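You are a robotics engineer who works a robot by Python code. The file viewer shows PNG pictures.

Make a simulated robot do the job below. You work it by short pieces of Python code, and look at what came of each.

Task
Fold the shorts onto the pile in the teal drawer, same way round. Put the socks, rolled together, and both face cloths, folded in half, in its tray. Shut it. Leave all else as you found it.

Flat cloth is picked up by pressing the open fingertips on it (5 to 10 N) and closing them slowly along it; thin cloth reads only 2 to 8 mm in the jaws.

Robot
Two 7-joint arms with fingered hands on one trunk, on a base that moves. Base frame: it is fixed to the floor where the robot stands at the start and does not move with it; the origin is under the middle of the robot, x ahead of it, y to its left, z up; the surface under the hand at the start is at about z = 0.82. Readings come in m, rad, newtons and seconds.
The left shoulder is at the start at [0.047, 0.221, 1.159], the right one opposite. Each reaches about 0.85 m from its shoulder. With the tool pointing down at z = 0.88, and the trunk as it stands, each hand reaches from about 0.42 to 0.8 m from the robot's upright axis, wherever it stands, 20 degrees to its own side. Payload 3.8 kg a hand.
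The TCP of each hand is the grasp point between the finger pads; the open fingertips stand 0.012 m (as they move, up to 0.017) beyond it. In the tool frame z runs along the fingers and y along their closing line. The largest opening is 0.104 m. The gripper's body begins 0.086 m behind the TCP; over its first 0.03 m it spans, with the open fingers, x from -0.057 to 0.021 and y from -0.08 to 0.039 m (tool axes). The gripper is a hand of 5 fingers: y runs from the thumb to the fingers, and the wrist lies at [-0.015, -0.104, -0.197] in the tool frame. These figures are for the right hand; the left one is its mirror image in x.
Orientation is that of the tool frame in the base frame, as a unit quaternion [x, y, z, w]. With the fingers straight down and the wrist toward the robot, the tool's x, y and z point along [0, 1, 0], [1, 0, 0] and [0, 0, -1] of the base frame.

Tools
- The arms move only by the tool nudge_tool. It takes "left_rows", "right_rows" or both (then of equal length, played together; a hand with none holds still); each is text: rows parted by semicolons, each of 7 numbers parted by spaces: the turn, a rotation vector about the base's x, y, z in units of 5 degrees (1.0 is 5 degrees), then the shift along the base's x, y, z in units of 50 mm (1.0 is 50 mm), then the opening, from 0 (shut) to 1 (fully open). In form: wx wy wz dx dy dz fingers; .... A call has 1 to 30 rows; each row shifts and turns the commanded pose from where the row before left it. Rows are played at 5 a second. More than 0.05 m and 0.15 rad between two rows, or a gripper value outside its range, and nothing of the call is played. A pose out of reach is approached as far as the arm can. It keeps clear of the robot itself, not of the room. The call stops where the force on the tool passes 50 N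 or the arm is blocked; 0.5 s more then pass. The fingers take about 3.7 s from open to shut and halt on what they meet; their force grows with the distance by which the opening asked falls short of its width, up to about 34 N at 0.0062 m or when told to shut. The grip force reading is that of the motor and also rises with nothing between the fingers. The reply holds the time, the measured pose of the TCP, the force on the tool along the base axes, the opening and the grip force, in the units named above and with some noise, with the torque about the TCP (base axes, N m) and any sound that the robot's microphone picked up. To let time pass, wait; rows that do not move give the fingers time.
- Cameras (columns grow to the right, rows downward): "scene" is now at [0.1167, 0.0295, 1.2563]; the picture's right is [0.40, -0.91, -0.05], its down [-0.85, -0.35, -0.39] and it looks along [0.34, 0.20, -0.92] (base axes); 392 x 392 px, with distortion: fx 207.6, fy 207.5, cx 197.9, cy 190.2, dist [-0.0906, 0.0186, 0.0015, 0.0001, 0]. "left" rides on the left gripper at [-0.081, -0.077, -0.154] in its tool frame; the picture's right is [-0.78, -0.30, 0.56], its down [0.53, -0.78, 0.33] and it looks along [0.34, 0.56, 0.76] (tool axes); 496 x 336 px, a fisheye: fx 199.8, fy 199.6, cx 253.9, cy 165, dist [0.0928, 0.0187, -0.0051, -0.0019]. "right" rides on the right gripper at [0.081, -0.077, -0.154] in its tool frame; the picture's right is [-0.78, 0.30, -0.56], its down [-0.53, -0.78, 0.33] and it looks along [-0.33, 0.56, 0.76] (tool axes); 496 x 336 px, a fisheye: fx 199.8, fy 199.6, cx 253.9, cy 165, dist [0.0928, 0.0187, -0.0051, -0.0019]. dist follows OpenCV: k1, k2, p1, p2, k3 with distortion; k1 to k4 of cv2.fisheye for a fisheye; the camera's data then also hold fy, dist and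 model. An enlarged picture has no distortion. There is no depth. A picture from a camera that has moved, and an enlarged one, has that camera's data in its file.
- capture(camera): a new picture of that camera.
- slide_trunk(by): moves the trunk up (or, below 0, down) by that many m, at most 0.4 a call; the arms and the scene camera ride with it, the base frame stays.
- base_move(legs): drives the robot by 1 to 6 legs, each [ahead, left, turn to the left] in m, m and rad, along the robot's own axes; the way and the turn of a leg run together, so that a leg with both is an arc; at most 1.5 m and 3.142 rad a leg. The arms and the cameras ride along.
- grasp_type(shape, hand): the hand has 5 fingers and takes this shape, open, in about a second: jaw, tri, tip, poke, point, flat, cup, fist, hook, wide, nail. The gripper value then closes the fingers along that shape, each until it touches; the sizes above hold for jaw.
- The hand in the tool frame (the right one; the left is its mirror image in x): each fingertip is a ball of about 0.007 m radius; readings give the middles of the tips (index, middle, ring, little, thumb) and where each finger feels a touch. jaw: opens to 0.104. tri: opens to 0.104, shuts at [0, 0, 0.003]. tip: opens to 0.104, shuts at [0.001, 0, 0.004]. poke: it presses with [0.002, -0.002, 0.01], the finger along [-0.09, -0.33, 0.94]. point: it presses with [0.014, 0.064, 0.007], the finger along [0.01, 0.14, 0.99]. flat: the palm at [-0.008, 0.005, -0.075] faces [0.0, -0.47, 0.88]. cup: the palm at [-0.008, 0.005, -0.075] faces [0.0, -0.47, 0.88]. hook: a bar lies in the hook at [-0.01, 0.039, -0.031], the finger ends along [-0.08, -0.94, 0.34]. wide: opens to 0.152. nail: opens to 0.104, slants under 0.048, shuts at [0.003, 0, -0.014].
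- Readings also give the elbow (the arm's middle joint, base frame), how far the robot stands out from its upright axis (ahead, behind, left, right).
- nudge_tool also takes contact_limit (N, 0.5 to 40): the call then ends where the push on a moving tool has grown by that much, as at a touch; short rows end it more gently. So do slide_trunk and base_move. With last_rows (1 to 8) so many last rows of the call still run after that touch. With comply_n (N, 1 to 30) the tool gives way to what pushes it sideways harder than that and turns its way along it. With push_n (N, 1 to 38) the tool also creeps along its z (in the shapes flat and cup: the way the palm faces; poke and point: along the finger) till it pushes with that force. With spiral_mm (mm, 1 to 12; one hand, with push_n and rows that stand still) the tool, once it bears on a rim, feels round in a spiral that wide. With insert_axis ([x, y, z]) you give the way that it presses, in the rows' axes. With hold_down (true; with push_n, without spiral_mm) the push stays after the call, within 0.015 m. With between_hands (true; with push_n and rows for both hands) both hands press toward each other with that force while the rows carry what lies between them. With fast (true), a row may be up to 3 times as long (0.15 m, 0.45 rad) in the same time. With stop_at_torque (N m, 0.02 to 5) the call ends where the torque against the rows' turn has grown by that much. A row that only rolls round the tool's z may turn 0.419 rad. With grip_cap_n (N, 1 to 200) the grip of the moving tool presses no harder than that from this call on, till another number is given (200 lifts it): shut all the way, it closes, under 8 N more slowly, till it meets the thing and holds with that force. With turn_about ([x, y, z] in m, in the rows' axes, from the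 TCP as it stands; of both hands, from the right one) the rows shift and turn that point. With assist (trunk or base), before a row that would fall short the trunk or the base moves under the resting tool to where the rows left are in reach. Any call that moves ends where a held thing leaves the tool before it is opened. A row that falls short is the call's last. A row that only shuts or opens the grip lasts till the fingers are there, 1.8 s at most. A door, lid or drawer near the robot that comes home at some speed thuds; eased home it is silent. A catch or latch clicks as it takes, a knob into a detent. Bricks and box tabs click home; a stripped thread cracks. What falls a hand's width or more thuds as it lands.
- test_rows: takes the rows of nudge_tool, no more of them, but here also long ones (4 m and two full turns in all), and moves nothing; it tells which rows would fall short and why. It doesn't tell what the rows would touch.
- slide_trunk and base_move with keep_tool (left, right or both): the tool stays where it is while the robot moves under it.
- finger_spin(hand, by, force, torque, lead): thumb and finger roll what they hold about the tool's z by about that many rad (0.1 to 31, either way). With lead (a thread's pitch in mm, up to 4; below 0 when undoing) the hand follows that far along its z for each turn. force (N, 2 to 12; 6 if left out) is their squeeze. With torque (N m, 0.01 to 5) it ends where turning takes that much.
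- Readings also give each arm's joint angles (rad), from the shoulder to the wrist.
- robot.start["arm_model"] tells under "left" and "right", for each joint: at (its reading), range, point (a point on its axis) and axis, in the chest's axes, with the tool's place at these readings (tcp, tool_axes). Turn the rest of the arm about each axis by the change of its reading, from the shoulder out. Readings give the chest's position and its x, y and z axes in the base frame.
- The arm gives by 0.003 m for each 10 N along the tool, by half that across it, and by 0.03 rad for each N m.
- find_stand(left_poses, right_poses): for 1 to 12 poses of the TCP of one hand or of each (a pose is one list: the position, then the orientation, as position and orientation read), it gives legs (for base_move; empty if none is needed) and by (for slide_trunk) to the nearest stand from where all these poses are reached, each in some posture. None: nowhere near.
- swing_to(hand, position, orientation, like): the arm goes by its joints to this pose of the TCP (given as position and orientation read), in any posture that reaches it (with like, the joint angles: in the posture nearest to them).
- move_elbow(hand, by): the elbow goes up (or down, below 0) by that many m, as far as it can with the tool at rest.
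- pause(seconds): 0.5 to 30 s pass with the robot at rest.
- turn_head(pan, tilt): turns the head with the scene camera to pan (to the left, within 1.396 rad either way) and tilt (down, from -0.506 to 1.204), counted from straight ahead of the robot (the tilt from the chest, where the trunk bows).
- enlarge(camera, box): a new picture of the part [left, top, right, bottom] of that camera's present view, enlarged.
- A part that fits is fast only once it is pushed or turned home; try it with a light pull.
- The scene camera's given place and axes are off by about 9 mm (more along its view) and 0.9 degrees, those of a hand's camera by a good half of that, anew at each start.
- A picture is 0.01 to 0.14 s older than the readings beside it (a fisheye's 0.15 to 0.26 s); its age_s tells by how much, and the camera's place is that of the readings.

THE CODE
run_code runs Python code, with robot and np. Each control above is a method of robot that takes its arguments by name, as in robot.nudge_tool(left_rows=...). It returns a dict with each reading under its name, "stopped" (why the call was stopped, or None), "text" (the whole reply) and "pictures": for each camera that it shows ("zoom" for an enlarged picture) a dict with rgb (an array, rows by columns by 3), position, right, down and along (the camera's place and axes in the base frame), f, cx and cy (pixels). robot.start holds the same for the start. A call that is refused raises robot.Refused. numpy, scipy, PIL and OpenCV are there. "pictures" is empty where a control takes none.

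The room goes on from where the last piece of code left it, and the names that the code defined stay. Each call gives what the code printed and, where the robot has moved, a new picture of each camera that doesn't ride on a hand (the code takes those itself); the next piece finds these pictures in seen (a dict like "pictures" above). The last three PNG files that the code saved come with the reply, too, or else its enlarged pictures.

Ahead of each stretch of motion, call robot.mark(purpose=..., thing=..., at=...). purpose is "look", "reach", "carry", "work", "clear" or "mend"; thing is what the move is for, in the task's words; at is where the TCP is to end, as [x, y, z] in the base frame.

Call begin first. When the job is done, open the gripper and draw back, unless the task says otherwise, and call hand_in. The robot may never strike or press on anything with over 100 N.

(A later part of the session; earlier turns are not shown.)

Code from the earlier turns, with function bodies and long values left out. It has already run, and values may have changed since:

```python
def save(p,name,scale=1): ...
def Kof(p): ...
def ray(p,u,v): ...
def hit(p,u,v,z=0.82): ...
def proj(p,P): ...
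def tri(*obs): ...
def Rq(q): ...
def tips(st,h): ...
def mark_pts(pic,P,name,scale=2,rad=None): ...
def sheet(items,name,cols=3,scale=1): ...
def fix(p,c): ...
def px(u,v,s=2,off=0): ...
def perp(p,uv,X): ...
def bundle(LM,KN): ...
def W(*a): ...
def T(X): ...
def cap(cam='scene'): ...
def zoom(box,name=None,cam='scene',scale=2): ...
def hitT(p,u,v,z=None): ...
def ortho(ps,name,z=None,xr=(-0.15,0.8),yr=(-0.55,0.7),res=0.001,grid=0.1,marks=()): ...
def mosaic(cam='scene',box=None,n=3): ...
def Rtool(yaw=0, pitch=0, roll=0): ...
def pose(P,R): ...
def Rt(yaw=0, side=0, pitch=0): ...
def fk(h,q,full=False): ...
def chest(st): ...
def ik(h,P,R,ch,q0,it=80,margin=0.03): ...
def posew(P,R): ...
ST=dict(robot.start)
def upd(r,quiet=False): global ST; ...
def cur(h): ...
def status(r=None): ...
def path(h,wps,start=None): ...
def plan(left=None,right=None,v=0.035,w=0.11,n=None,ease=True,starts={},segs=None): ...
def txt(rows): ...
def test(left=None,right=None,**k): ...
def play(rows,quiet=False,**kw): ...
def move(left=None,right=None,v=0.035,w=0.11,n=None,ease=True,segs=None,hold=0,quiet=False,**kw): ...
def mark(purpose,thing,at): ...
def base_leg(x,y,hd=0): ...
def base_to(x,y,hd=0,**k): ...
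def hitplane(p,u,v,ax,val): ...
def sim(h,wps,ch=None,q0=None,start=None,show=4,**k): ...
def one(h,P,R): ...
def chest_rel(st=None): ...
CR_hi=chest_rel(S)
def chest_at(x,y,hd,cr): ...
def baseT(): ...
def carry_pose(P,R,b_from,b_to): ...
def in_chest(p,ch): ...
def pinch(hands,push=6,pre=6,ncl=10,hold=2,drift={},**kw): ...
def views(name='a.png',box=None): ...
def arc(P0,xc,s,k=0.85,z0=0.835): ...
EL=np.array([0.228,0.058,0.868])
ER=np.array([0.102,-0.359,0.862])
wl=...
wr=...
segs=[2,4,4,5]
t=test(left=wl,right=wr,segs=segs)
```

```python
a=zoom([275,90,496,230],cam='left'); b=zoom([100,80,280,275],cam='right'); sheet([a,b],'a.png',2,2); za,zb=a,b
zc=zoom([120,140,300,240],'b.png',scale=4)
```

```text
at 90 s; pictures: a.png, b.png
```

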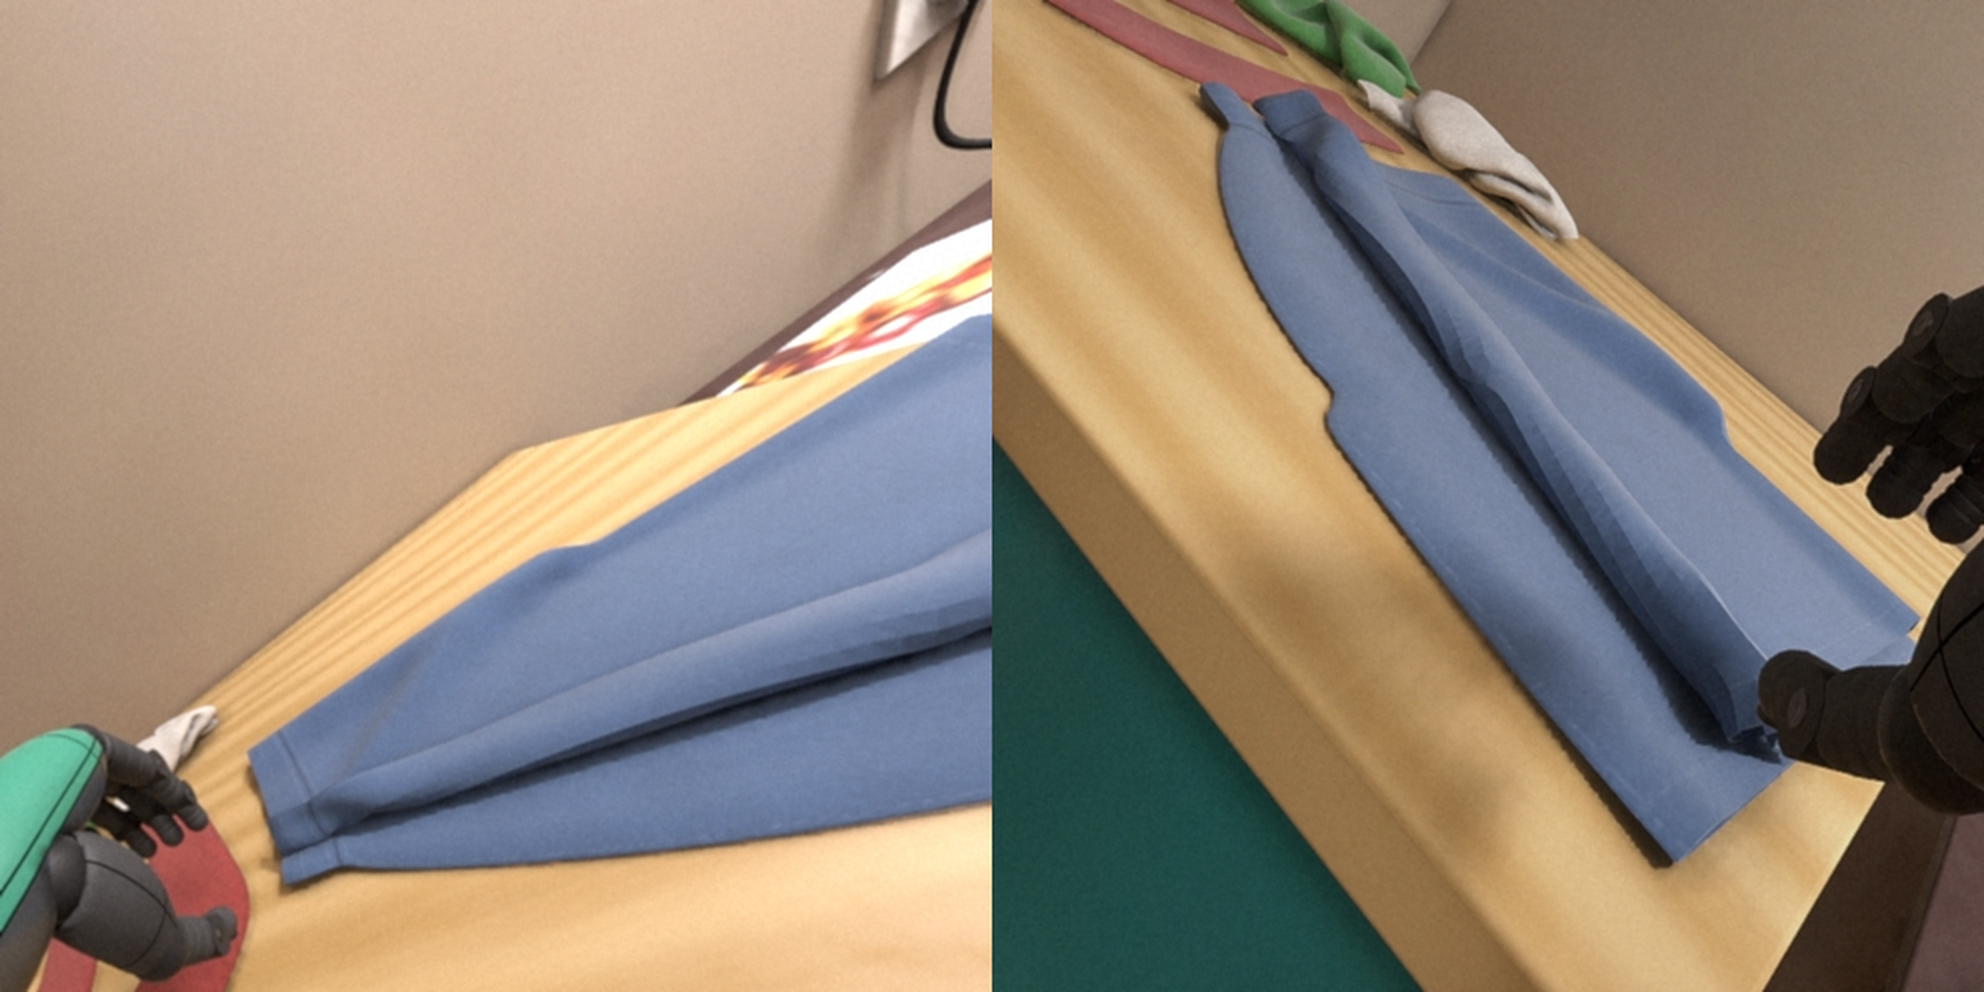

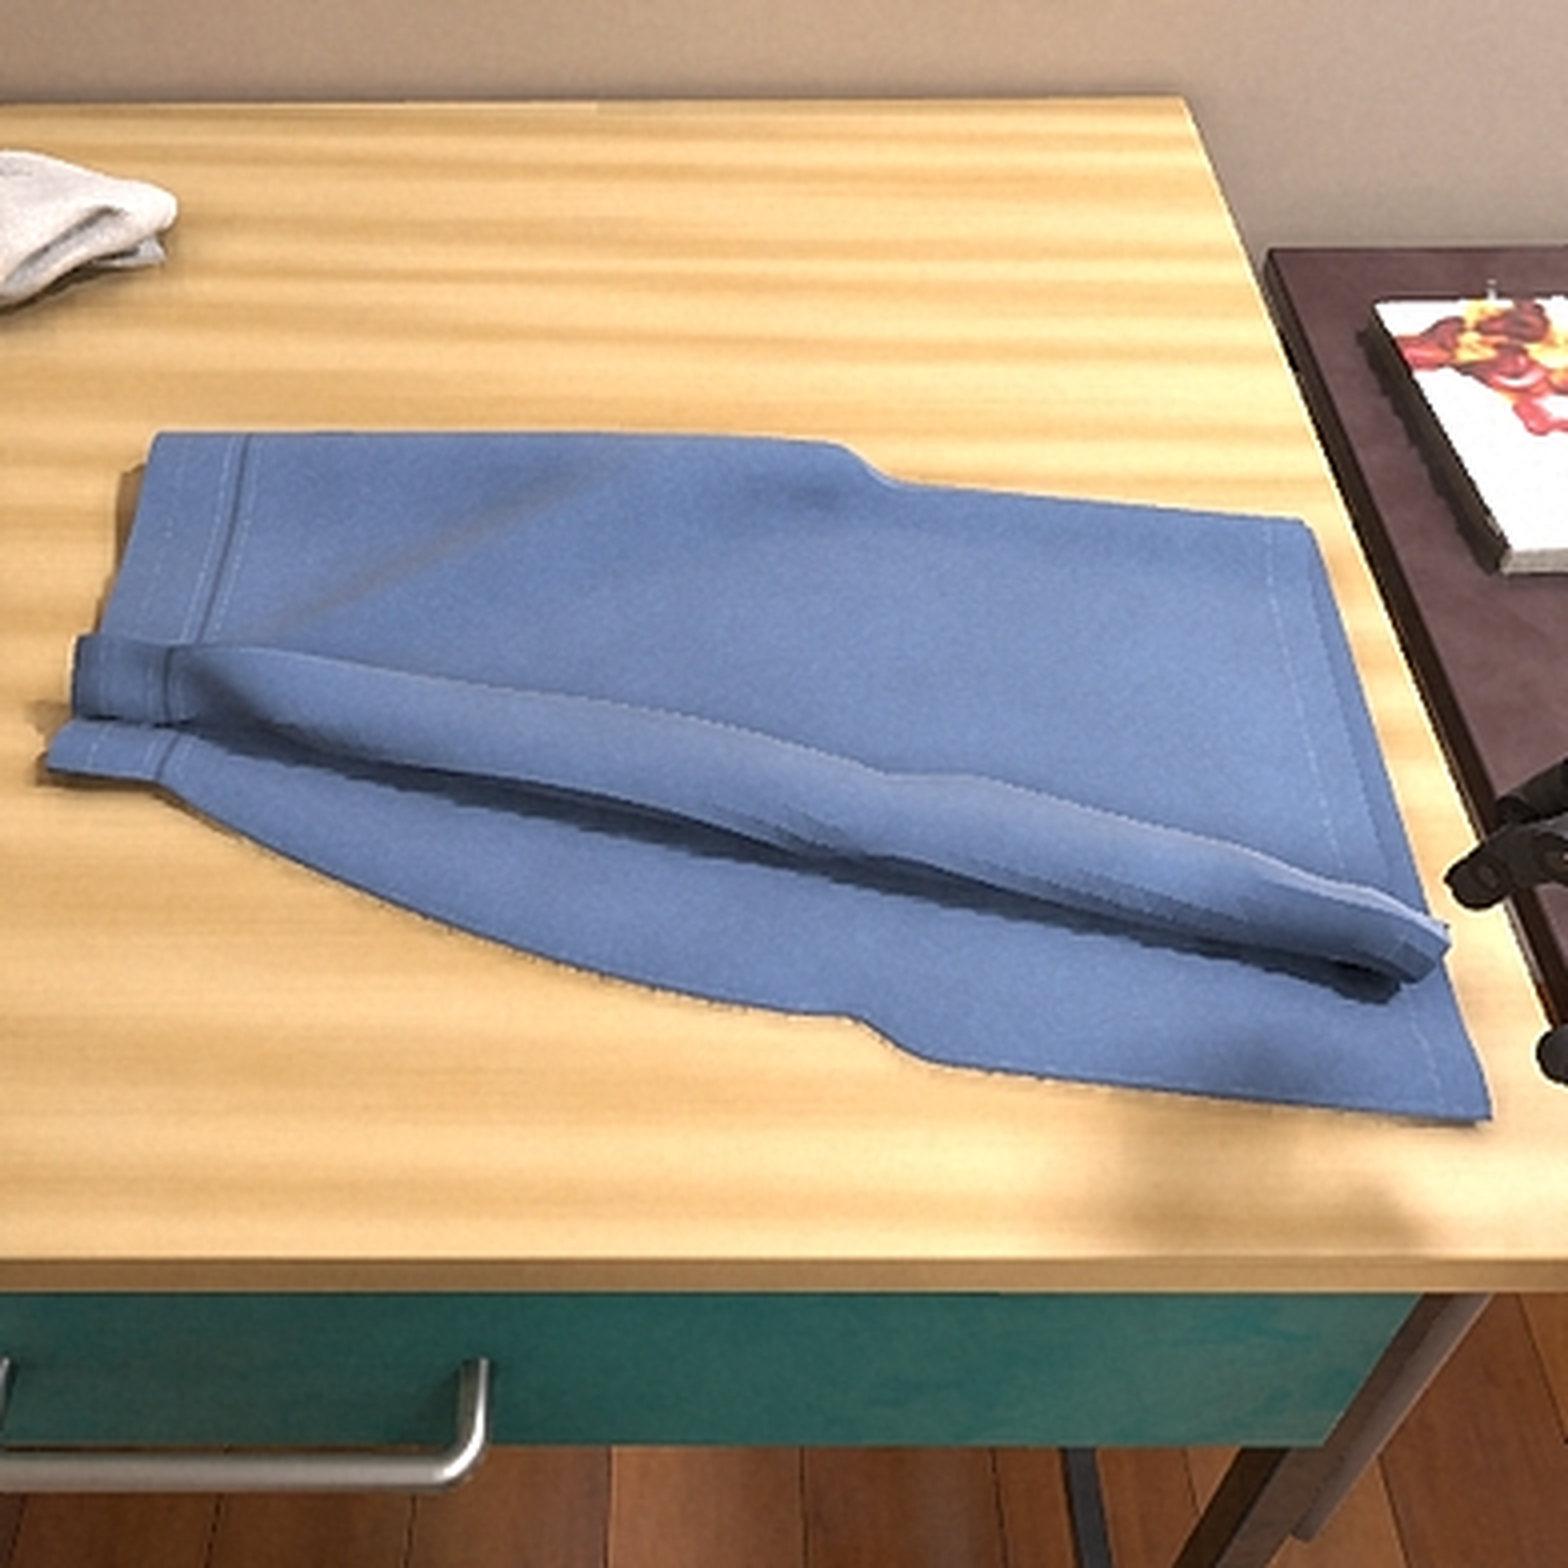

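```python
def on_curve(pa,uva,pb,curve):
    c=np.array(curve,float); best=None
    for i in range(len(c)-1):
        for t in np.linspace(0,1,20):
            uv=c[i]*(1-t)+c[i+1]*t; X,e=tri((pa,*uva),(pb,*uv))
            if best is None or e[0]<best[1]: best=(T(X),e[0])
    return best
cv_=[px(u,v,2,992) for u,v in((1340,120),(1375,175),(1420,245),(1480,320),(1540,400),(1620,495),(1700,575),(1760,655))]
for u,v in((300,652),(500,688),(700,715),(880,770),(980,776),(1240,845),(1370,890)): print(on_curve(zc,px(u,v,4),zb,cv_))
print('centre fold',T(tri((zc,*px(845,445,4)),(zb,*px(1718,402,2,992)))[0]),T(tri((zc,*px(156,433,4)),(za,*px(248,753,2)))[0]))
print('hem',T(tri((zc,*px(1490,1118,4)),(zb,*px(1672,862,2,992)))[0]))
```

```text
(array([ 0.2369, -0.0036,  0.8292]), 0.0001)
(array([ 0.2267, -0.0787,  0.8205]), 0.0003)
(array([ 0.2204, -0.1533,  0.8121]), 0.0)
(array([ 0.1852, -0.2176,  0.82  ]), 0.0002)
(array([ 0.1852, -0.2535,  0.8164]), 0.0002)
(array([ 0.1422, -0.3349,  0.8295]), 0.0002)
(array([ 0.1092, -0.3638,  0.8428]), 0.0031)
centre fold [ 0.329  -0.2087  0.8506] [0.3772 0.0791 0.8239]
hem [ 0.0398 -0.389   0.8193]
at 90 s; pictures: none, as the robot has not moved
```

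```python
Ra=Rt(-13,0,-4)
SL=np.array([0.245,-0.048,0.840]); SR=np.array([0.200,-0.300,0.840])
wl=[([0.225,-0.02,0.895],Rt(-10,0,3),0.15),(SL,Ra,0.05)]; wr=[([0.175,-0.31,0.895],Rt(-5,0,6),0.15),(SR,Ra,0.05)]
EL=np.array([0.115,-0.018,0.840]); ER=np.array([0.045,-0.268,0.840])
t=test(left=wl+[(EL,)],right=wr+[(ER,)]); sim('right',wr+[(ER,)])
```

```text
17 rows: every row is in reach
left fingertips at the last pose, as now bent (base frame): [[0.472, 0.159, 0.834], [0.475, 0.175, 0.834], [0.477, 0.192, 0.838], [0.481, 0.206, 0.849], [0.417, 0.171, 0.839]]
right fingertips at the last pose, as now bent (base frame): [[0.432, -0.085, 0.834], [0.431, -0.103, 0.834], [0.429, -0.119, 0.837], [0.43, -0.135, 0.85], [0.377, -0.085, 0.839]]
0 [ 0.032  -0.3742  0.9016] e 0.000 [ 1.35  1.72 -1.97  2.29 -1.82 -0.45  2.92] elb [-0.35 -0.67  1.16]
4 [ 0.0938 -0.3455  0.9009] e 0.000 [ 1.48  1.46 -1.86  2.33 -0.18 -0.54  1.64] elb [-0.28 -0.66  1.14]
8 [ 0.1545 -0.3186  0.8973] e 0.000 [ 1.65  1.05 -1.81  2.1   0.53 -1.01  1.43] elb [-0.16 -0.61  1.15]
12 [ 0.1986 -0.2976  0.84  ] e 0.000 [ 1.6   0.7  -1.78  1.65  0.89 -1.15  1.41] elb [-0.09 -0.54  1.13]
16 [ 0.07   -0.2713  0.84  ] e 0.000 [ 1.59  0.83 -1.83  2.13  0.73 -1.37  1.71] elb [-0.12 -0.57  1.13]
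17 [ 0.045 -0.268  0.84 ] e 0.000 [ 1.58  0.84 -1.85  2.21  0.71 -1.41  1.77] elb [-0.12 -0.57  1.13]
at 90 s; pictures: scene
```

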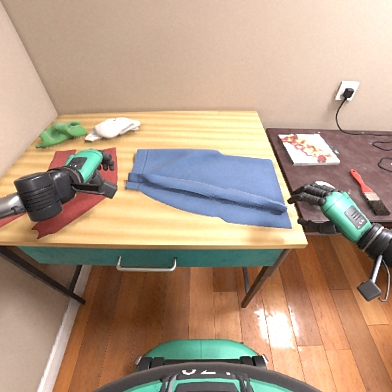

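```python
mark('mend','shorts',ER)
r=move(left=wl,right=wr,quiet=True)
status()
a=cap('left'); b=cap('right'); sheet([a,b],'a.png',2,2)
if abs(ST['left_wrist_force'][2])<2.5 and abs(ST['right_wrist_force'][2])<2.5:
    r=move(left=[(EL,)],right=[(ER,)],v=0.018)
p16=zoom([100,90,320,260],'b.png',scale=3); a=cap('left'); b=cap('right'); sheet([a,b],'c.png',2,2)
```

```text
t=93.5 stopped: None | base T [-0.3828 -0.1532] hd 0.3
   left [ 0.2447 -0.0479  0.8396] F [-0.2  0.4 -0.2] w 0.0048 g 0.0 q [ 1.38  0.56 -1.43  1.36  0.97 -1.01  0.68] elb [-0.09  0.2   1.08]
   right [ 0.2    -0.2997  0.84  ] F [ 0.1 -0.1 -0.1] w 0.0078 g 3.2 q [ 1.57  0.7  -1.74  1.65  0.87 -1.16  1.38] elb [-0.1  -0.54  1.13]
   > left joints allow a turn about the tool's z of: [1.222, -1.571]
   > right joints allow a turn about the tool's z of: [1.745, -2.269]
   > stops so far: 2
t=96.1 stopped: None | base T [-0.3828 -0.1532] hd 0.3
   left [ 0.1153 -0.0178  0.8395] F [-0.3  0.4 -0.1] w 0.0042 g 0.1 q [ 1.29  0.92 -1.46  1.98  0.8  -1.11  0.96] elb [-0.16  0.28  1.08]
   right [ 0.0448 -0.2682  0.8408] F [-0.  -0.2 -0.2] w 0.0031 g 0.2 q [ 1.57  0.85 -1.82  2.22  0.7  -1.42  1.76] elb [-0.12 -0.57  1.12]
   > left joints allow a turn about the tool's z of: [3.491, -2.269]
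   > right joints allow a turn about the tool's z of: [1.396, -4.363]
   > stops so far: 2
at 96 s; pictures: scene, a.png, b.png, c.png
```

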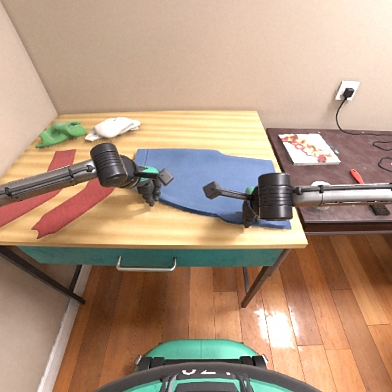

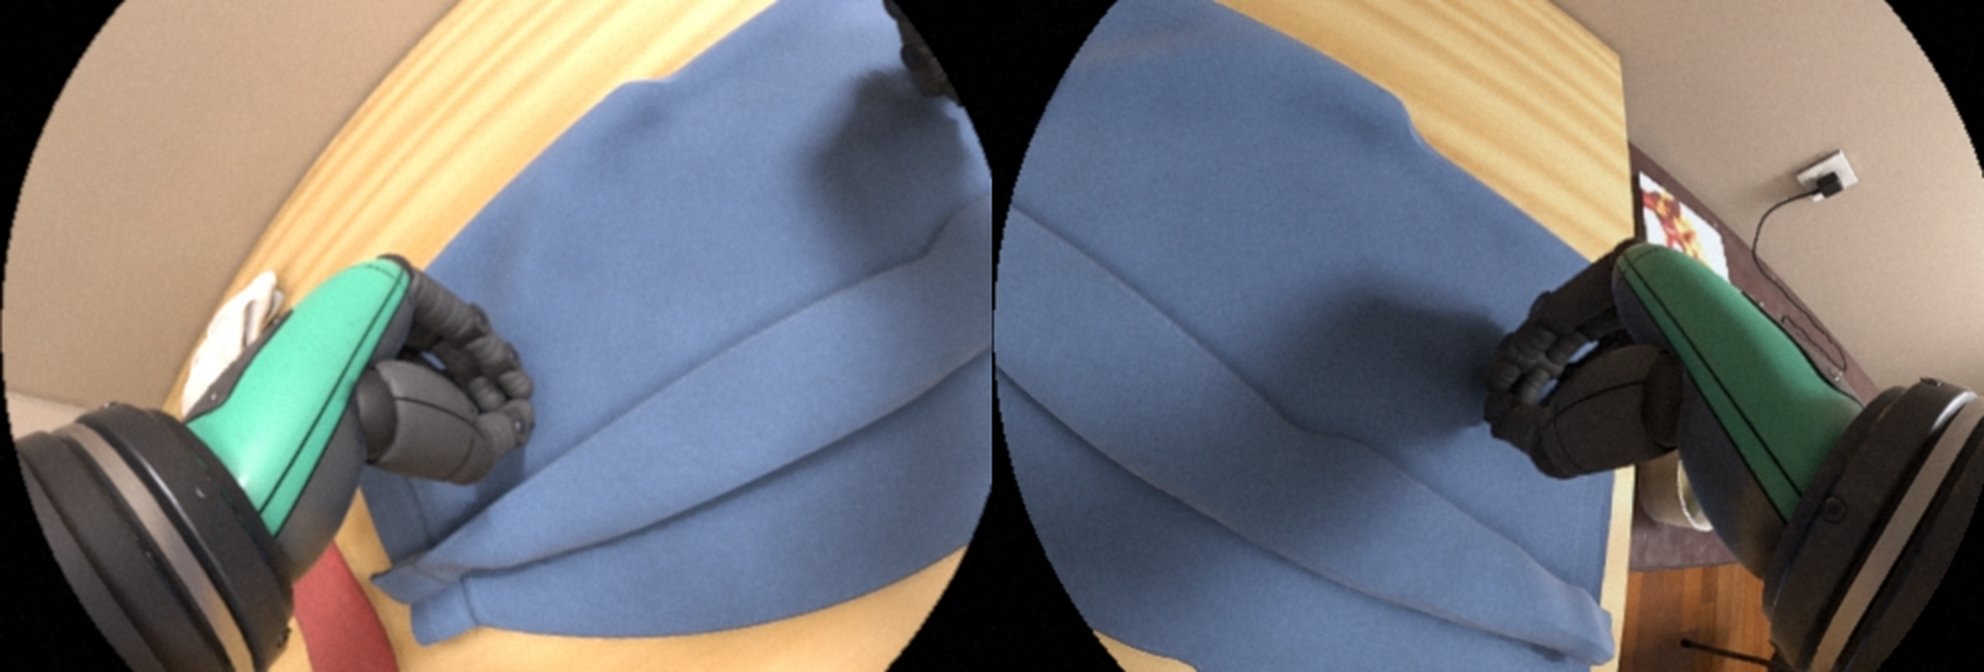

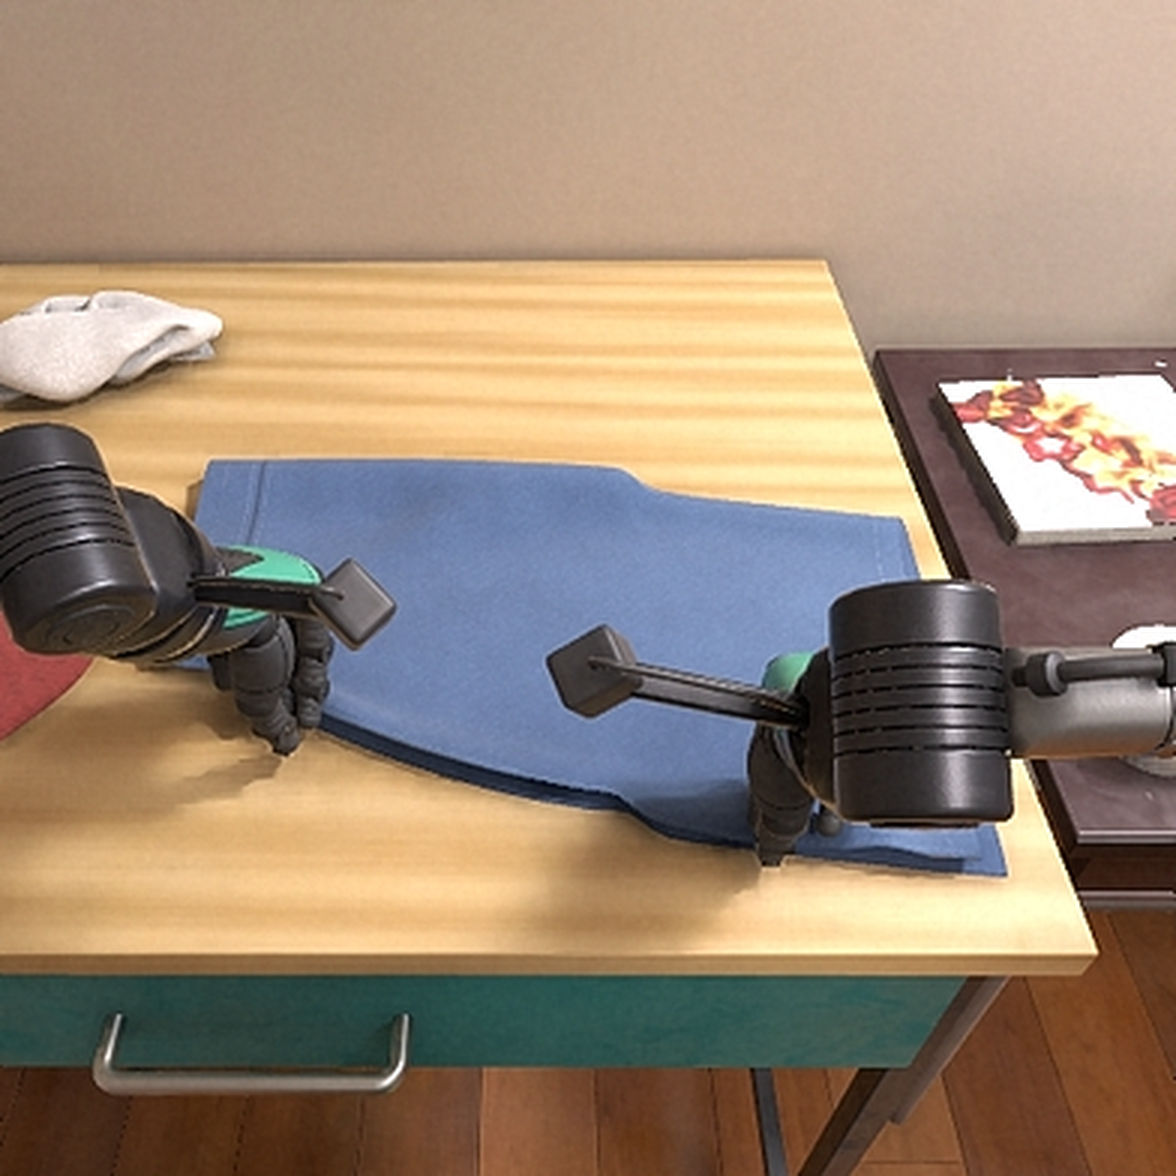

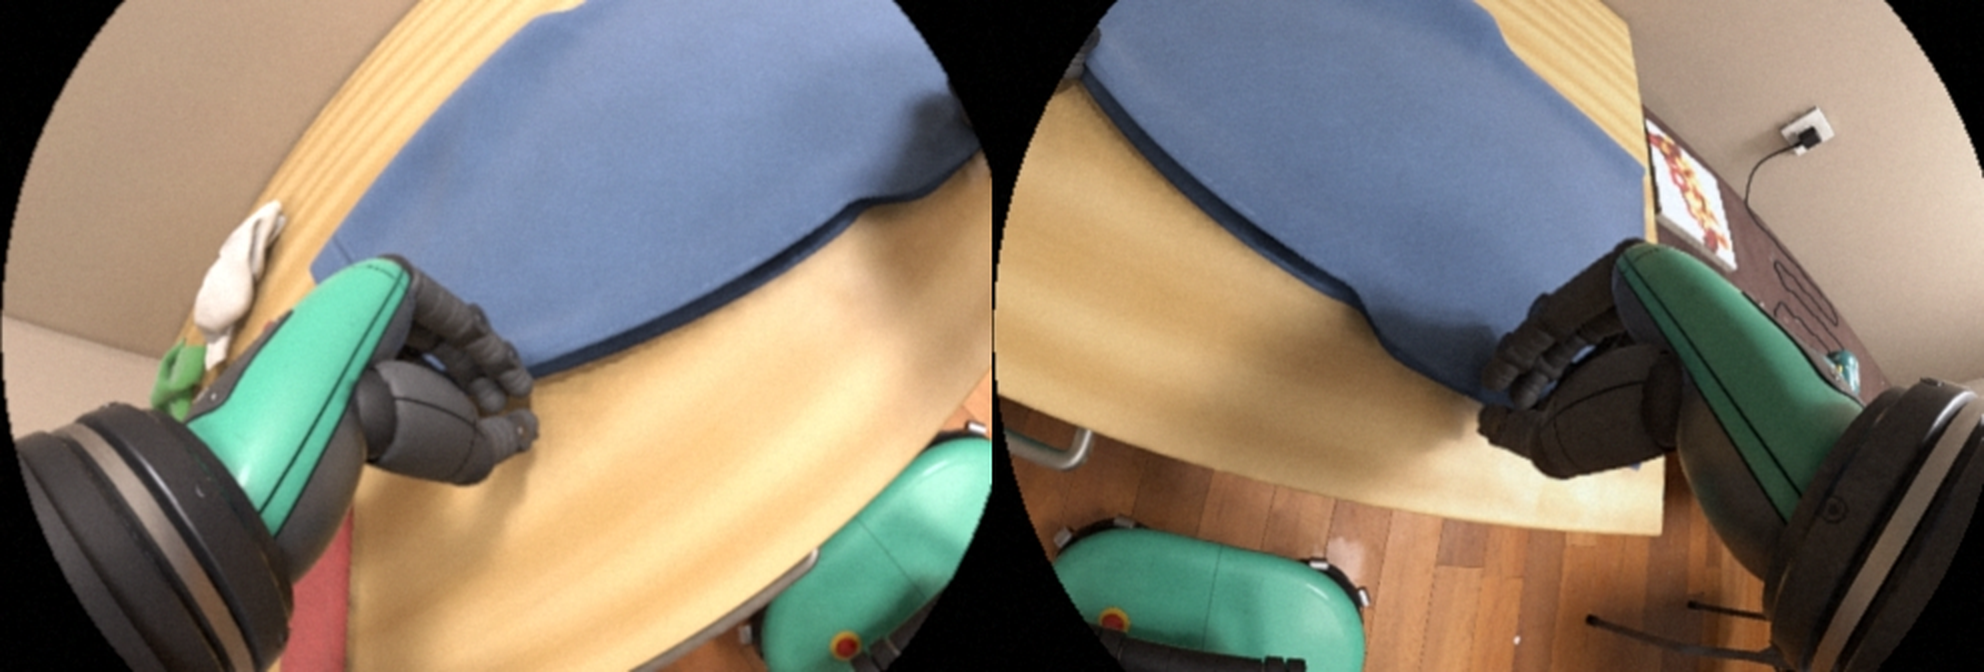

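```python
B2=(-0.28,-0.05,8)
PR,RR=carry_pose([0.275,0.05,0.90],Rt(88),B2,baseT()); PL,RL=carry_pose([0.16,0.36,0.93],Rt(0),B2,baseT()); print(PR,PL)
wl=[(cur('left')[0]+[-0.01,0.03,0.05],None,0.1),(PL,RL,0.45)]; wr=[(cur('right')[0]+[0.01,0.01,0.05],Rt(0),0.1),(PR,RR,0.48)]
test(left=wl,right=wr)
q,_=sim('right',wr)
sim('right',[([0.275,0.064,0.835],Rt(88)),([0.27,-0.13,1.0],Rt(88)),([0.262,-0.34,0.86],Rt(88,0,15)),([0.26,-0.41,0.85],Rt(88,0,0))],ch=chest_at(*B2,CR_hi),q0=q,start=(np.array([0.275,0.05,0.90]),Rt(88)))
```

```text
[ 0.1806 -0.1282  0.9   ] [0.1081 0.1944 0.93  ]
17 rows: every row is in reach
left fingertips at the last pose, as now bent (base frame): [[0.424, 0.372, 0.926], [0.425, 0.389, 0.926], [0.426, 0.406, 0.93], [0.428, 0.42, 0.942], [0.405, 0.378, 0.927]]
right fingertips at the last pose, as now bent (base frame): [[0.518, 0.074, 0.895], [0.535, 0.073, 0.895], [0.551, 0.074, 0.898], [0.567, 0.075, 0.911], [0.523, 0.054, 0.897]]
0 [ 0.0448 -0.2682  0.8408] e 0.000 [ 1.57  0.85 -1.82  2.22  0.7  -1.42  1.75] elb [-0.12 -0.57  1.13]
4 [ 0.0621 -0.2508  0.8928] e 0.000 [ 1.68  0.92 -1.79  2.26  0.77 -1.23  1.4 ] elb [-0.14 -0.59  1.15]
8 [ 0.0912 -0.2211  0.8972] e 0.000 [ 1.72  0.89 -1.8   2.1   0.98 -0.91  0.89] elb [-0.13 -0.58  1.16]
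12 [ 0.1295 -0.1814  0.8994] e 0.000 [ 1.73  0.73 -1.79  1.79  1.45 -0.73  0.16] elb [-0.1  -0.54  1.16]
16 [ 0.1752 -0.1338  0.9   ] e 0.000 [ 1.62  0.45 -1.64  1.33  1.89 -0.9  -0.62] elb [-0.06 -0.47  1.14]
17 [ 0.1806 -0.1282  0.9   ] e 0.000 [ 1.61  0.41 -1.62  1.26  1.91 -0.93 -0.69] elb [-0.06 -0.46  1.13]
0 [0.275 0.05  0.9  ] e 0.000 [ 1.61  0.41 -1.62  1.27  1.91 -0.93 -0.69] elb [ 0.09 -0.31  1.13]
4 [0.2747 0.0507 0.8517] e 0.000 [ 1.53  0.38 -1.64  1.22  1.9  -0.87 -0.74] elb [ 0.08 -0.31  1.11]
8 [ 0.2718 -0.0637  0.9686] e 0.000 [ 1.71  0.74 -1.56  1.5   2.   -1.08 -0.75] elb [ 0.05 -0.41  1.16]
12 [ 0.2682 -0.1805  0.9807] e 0.000 [ 1.67  1.04 -1.5   1.56  2.13 -1.18 -0.98] elb [ 0.   -0.47  1.16]
16 [ 0.2637 -0.2922  0.8841] e 0.000 [ 1.41  1.21 -1.49  1.38  2.37 -1.18 -1.49] elb [-0.04 -0.51  1.12]
20 [ 0.2603 -0.3988  0.8505] e 0.000 [ 1.41  1.23 -1.52  1.19  2.28 -1.3  -1.64] elb [-0.05 -0.51  1.12]
21 [ 0.26 -0.41  0.85] e 0.000 [ 1.42  1.24 -1.53  1.18  2.24 -1.31 -1.63] elb [-0.05 -0.51  1.13]
at 96 s; pictures: scene
```

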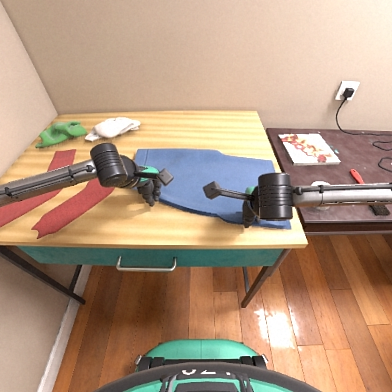

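```python
mark('reach','shorts waistband',[0.275,0.064,0.835])
r=move(left=wl,right=wr,v=0.04,w=0.13)
upd(robot.move_elbow(hand='left',by=-0.13),True)
r=base_to(*B2)
print(ST['stands out'])
a=cap('left'); b=cap('right'); sheet([a,b],'a.png',2,2); r17=b; l17=a
M=mosaic(box=(40,60,380,330),n=3); ortho(M,'o.png',z=0.828,xr=(-0.05,0.55),yr=(-0.5,0.25)); ortho(b,'c.png',z=0.828,xr=(0.05,0.45),yr=(-0.2,0.25),res=0.0006)
```

```text
t=99.8 stopped: None | base T [-0.3829 -0.1531] hd 0.3
   left [0.1084 0.1944 0.9295] F [ 0.1  0.2 -0.1] w 0.0454 g 0.0 q [ 1.32  1.51 -1.28  2.03  1.22 -0.91  0.49] elb [-0.29  0.36  1.15]
   right [ 0.1808 -0.1286  0.8987] F [-0.1 -0.4  0.2] w 0.0479 g 0.0 q [ 1.58  0.41 -1.58  1.26  1.87 -0.95 -0.68] elb [-0.06 -0.46  1.13]
   > left joints allow a turn about the tool's z of: [3.142, -2.618]
   > right joints allow a turn about the tool's z of: [2.967, -0.698]
   > stops so far: 2
t=103.9 stopped: None | base T [-0.277  -0.0478] hd 7.6
   left [0.1607 0.3565 0.9318] F [0.  0.4 0.1] w 0.0454 g 0.1 q [ 0.27  1.06  0.01  2.02  1.   -1.31  0.27] elb [-0.25  0.43  1.02]
   right [0.2756 0.0466 0.9002] F [-0.1 -0.4 -0.6] w 0.0479 g 0.0 q [ 1.6   0.41 -1.61  1.26  1.9  -0.94 -0.68] elb [ 0.08 -0.31  1.13]
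   > stops so far: 2
[0.63, 0.33, 0.55, 0.38]
at 104 s; pictures: scene, a.png, o.png, c.png
```

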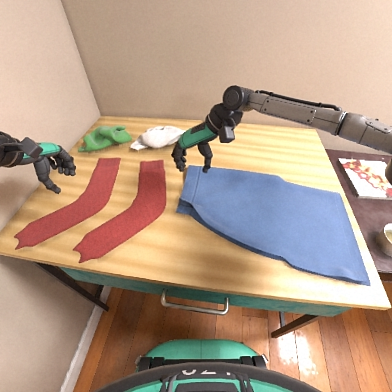

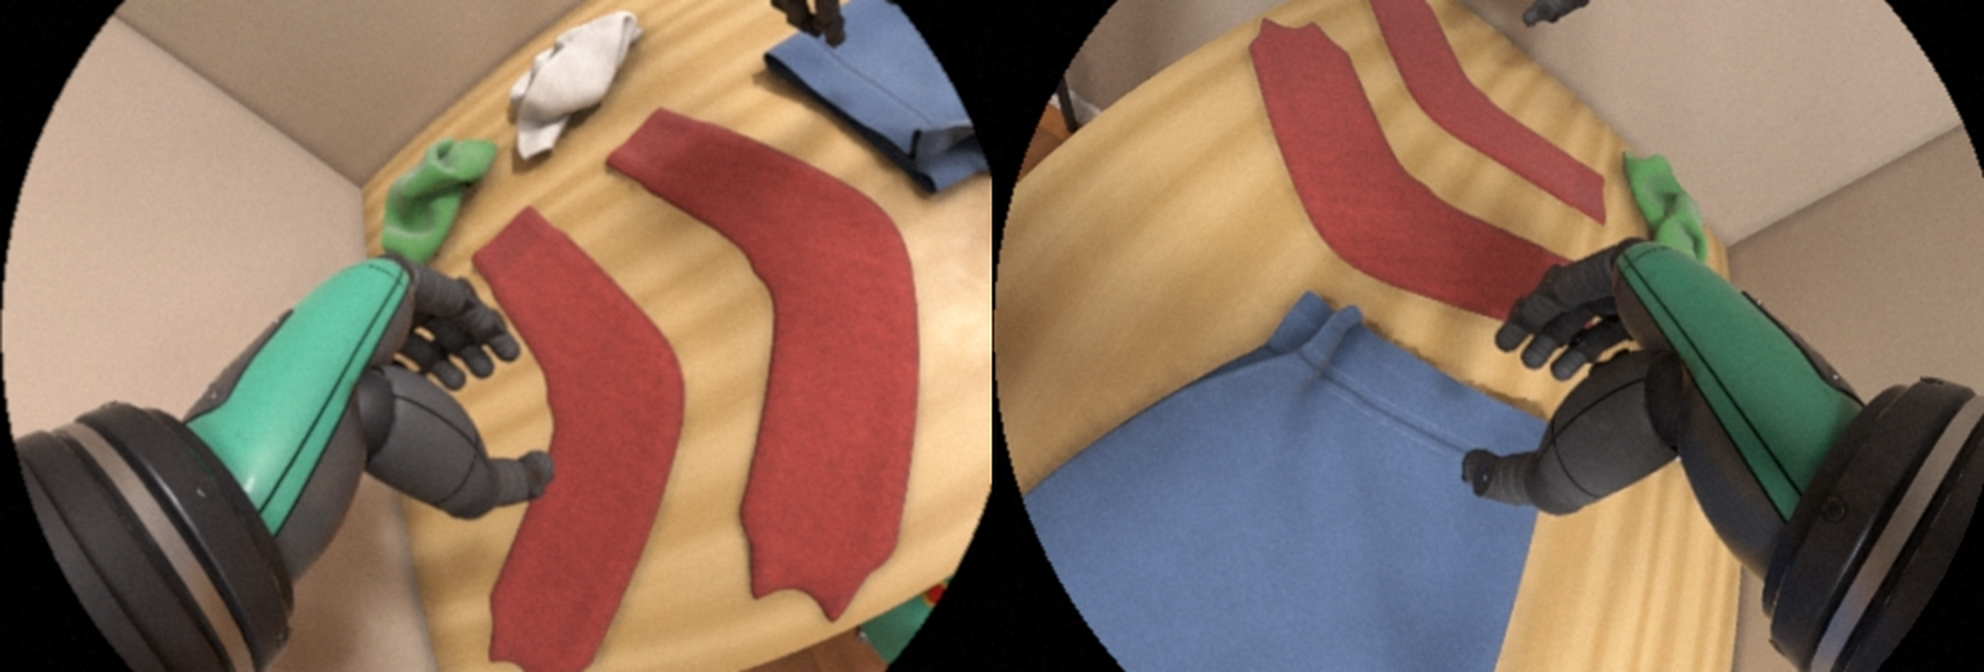

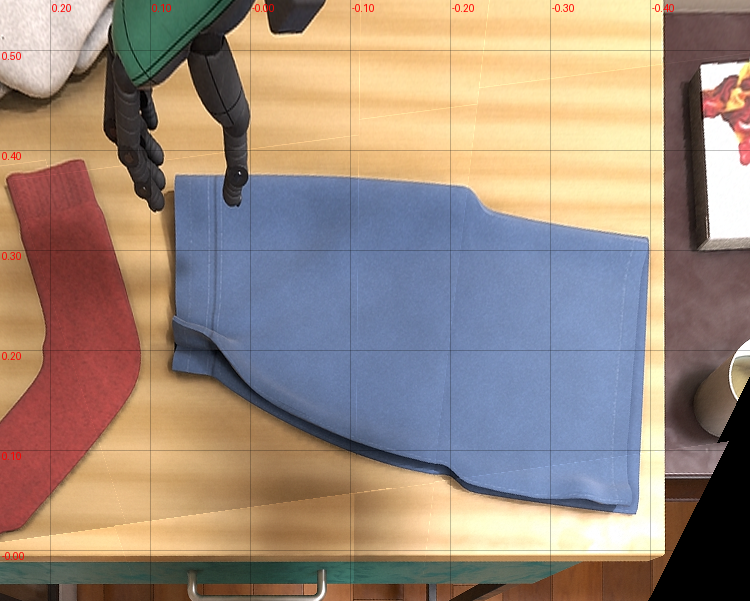

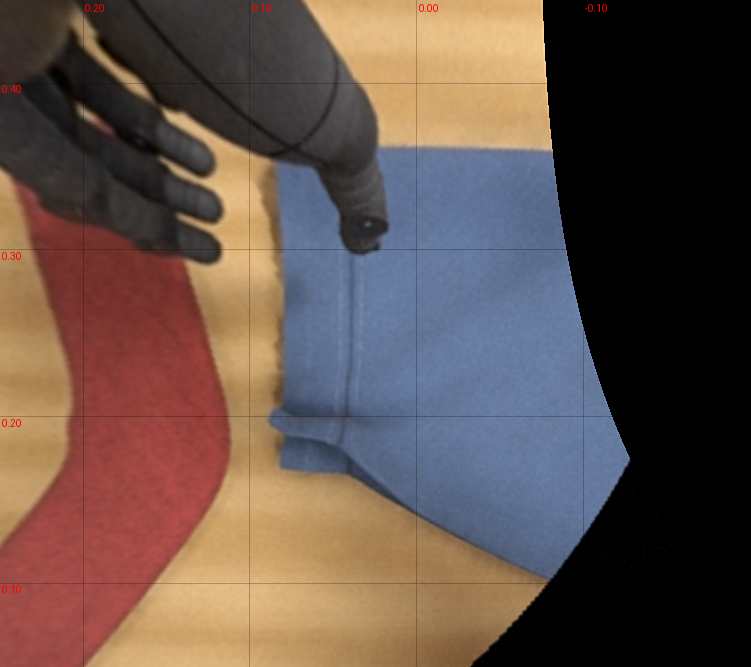

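```python
Rw=Rt(89,0,0)
mark('mend','shorts waistband',[0.165,0.028,0.843])
r=move(right=[([0.25,0.03,0.862],Rw),([0.222,0.028,0.845],Rw),([0.165,0.028,0.842],Rw)],v=0.022,quiet=True)
GW=np.array([0.268,0.064,0.852])
mark('reach','shorts waistband',GW)
r=move(right=[([0.165,0.04,0.872],Rw),([0.24,0.06,0.88],Rt(89,0,-3)),(GW,Rt(89,0,-3))],v=0.03)
a=zoom([380,10,496,120],cam='left'); b=cap('right'); c=zoom([150,140,240,230]); sheet([a,c],'a.png',2,2); save(b,'b.png',2)
```

```text
t=108.3 stopped: None | base T [-0.2766 -0.0473] hd 7.7
   left [0.1625 0.359  0.9299] F [0.2 0.5 0.2] w 0.0454 g 0.1 q [ 0.28  1.06  0.01  2.03  1.   -1.31  0.27] elb [-0.25  0.43  1.02]
   right [0.2674 0.0642 0.8522] F [-0.  -0.4  0. ] w 0.0479 g 0.0 q [ 1.53  0.33 -1.63  1.2   1.84 -0.92 -0.7 ] elb [ 0.09 -0.29  1.11]
   > right joints allow a turn about the tool's z of: [2.793, -0.698]
   > stops so far: 2
at 108 s; pictures: scene, a.png, b.png
```

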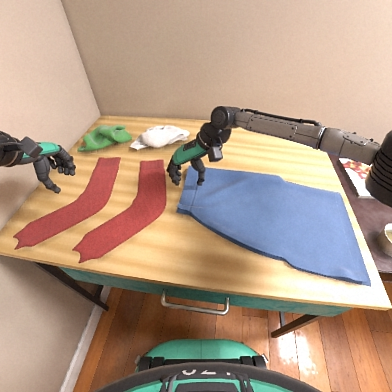

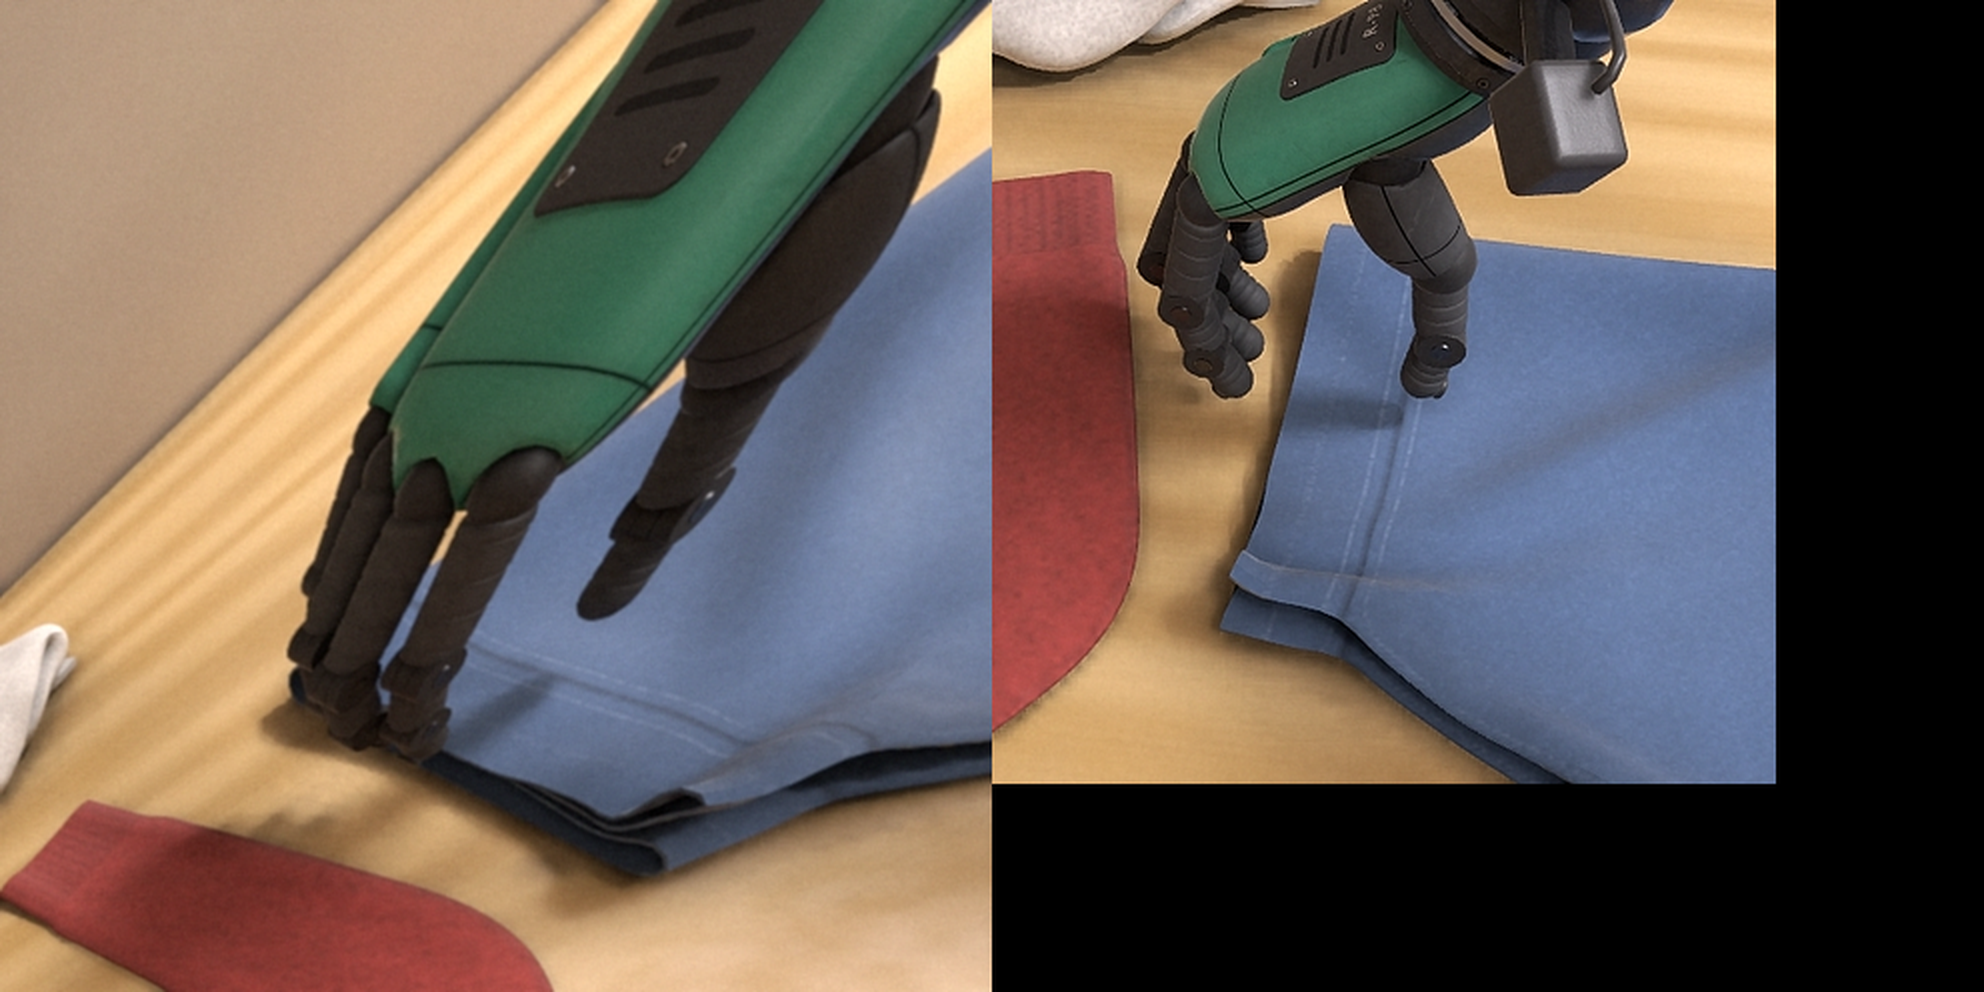

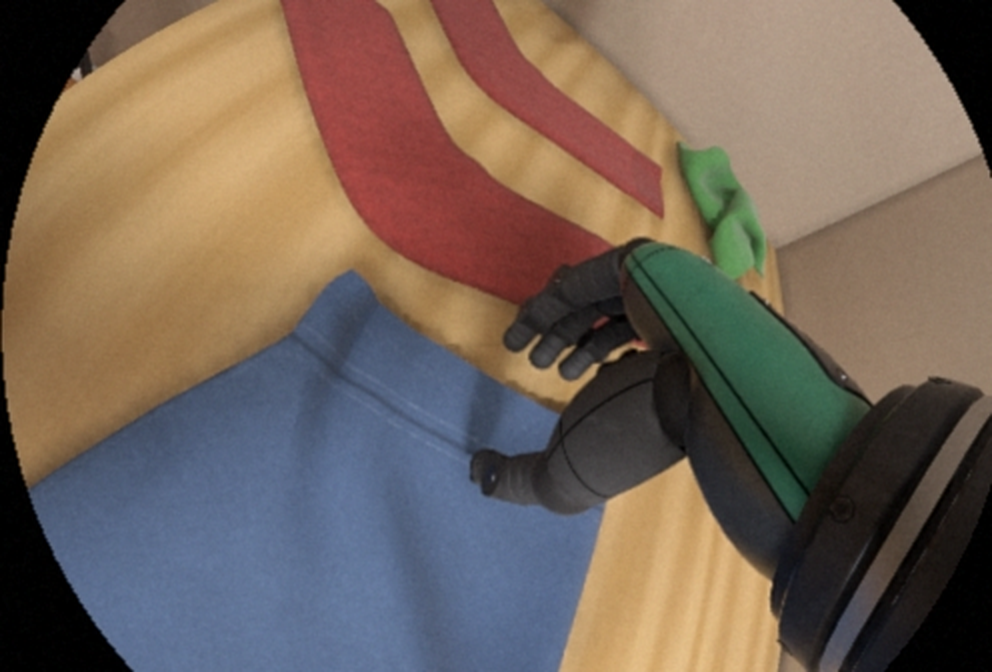

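```python
mark('work','shorts waistband',[0.268,0.048,0.832])
r=pinch(['right'],push=7,pre=7,drift={'right':[0,-0.016,0]})
a=zoom([380,10,496,120],cam='left'); c=zoom([150,140,240,230]); sheet([a,c],'a.png',2,2)
```

```text
t=112.6 stopped: None | base T [-0.2766 -0.0473] hd 7.6
   left [0.1619 0.3588 0.9302] F [-0.5  0.3 -0.1] w 0.0454 g 0.0 q [ 0.28  1.06  0.01  2.03  1.   -1.31  0.27] elb [-0.25  0.43  1.02]
   right [0.2681 0.0479 0.8317] F [0.3 1.1 8.1] w 0.0059 g 34.1 q [ 1.48  0.37 -1.62  1.2   1.83 -0.9  -0.74] elb [ 0.08 -0.3   1.1 ]
   > right joints allow a turn about the tool's z of: [2.793, -0.698]
   > stops so far: 2
at 113 s; pictures: scene, a.png
```

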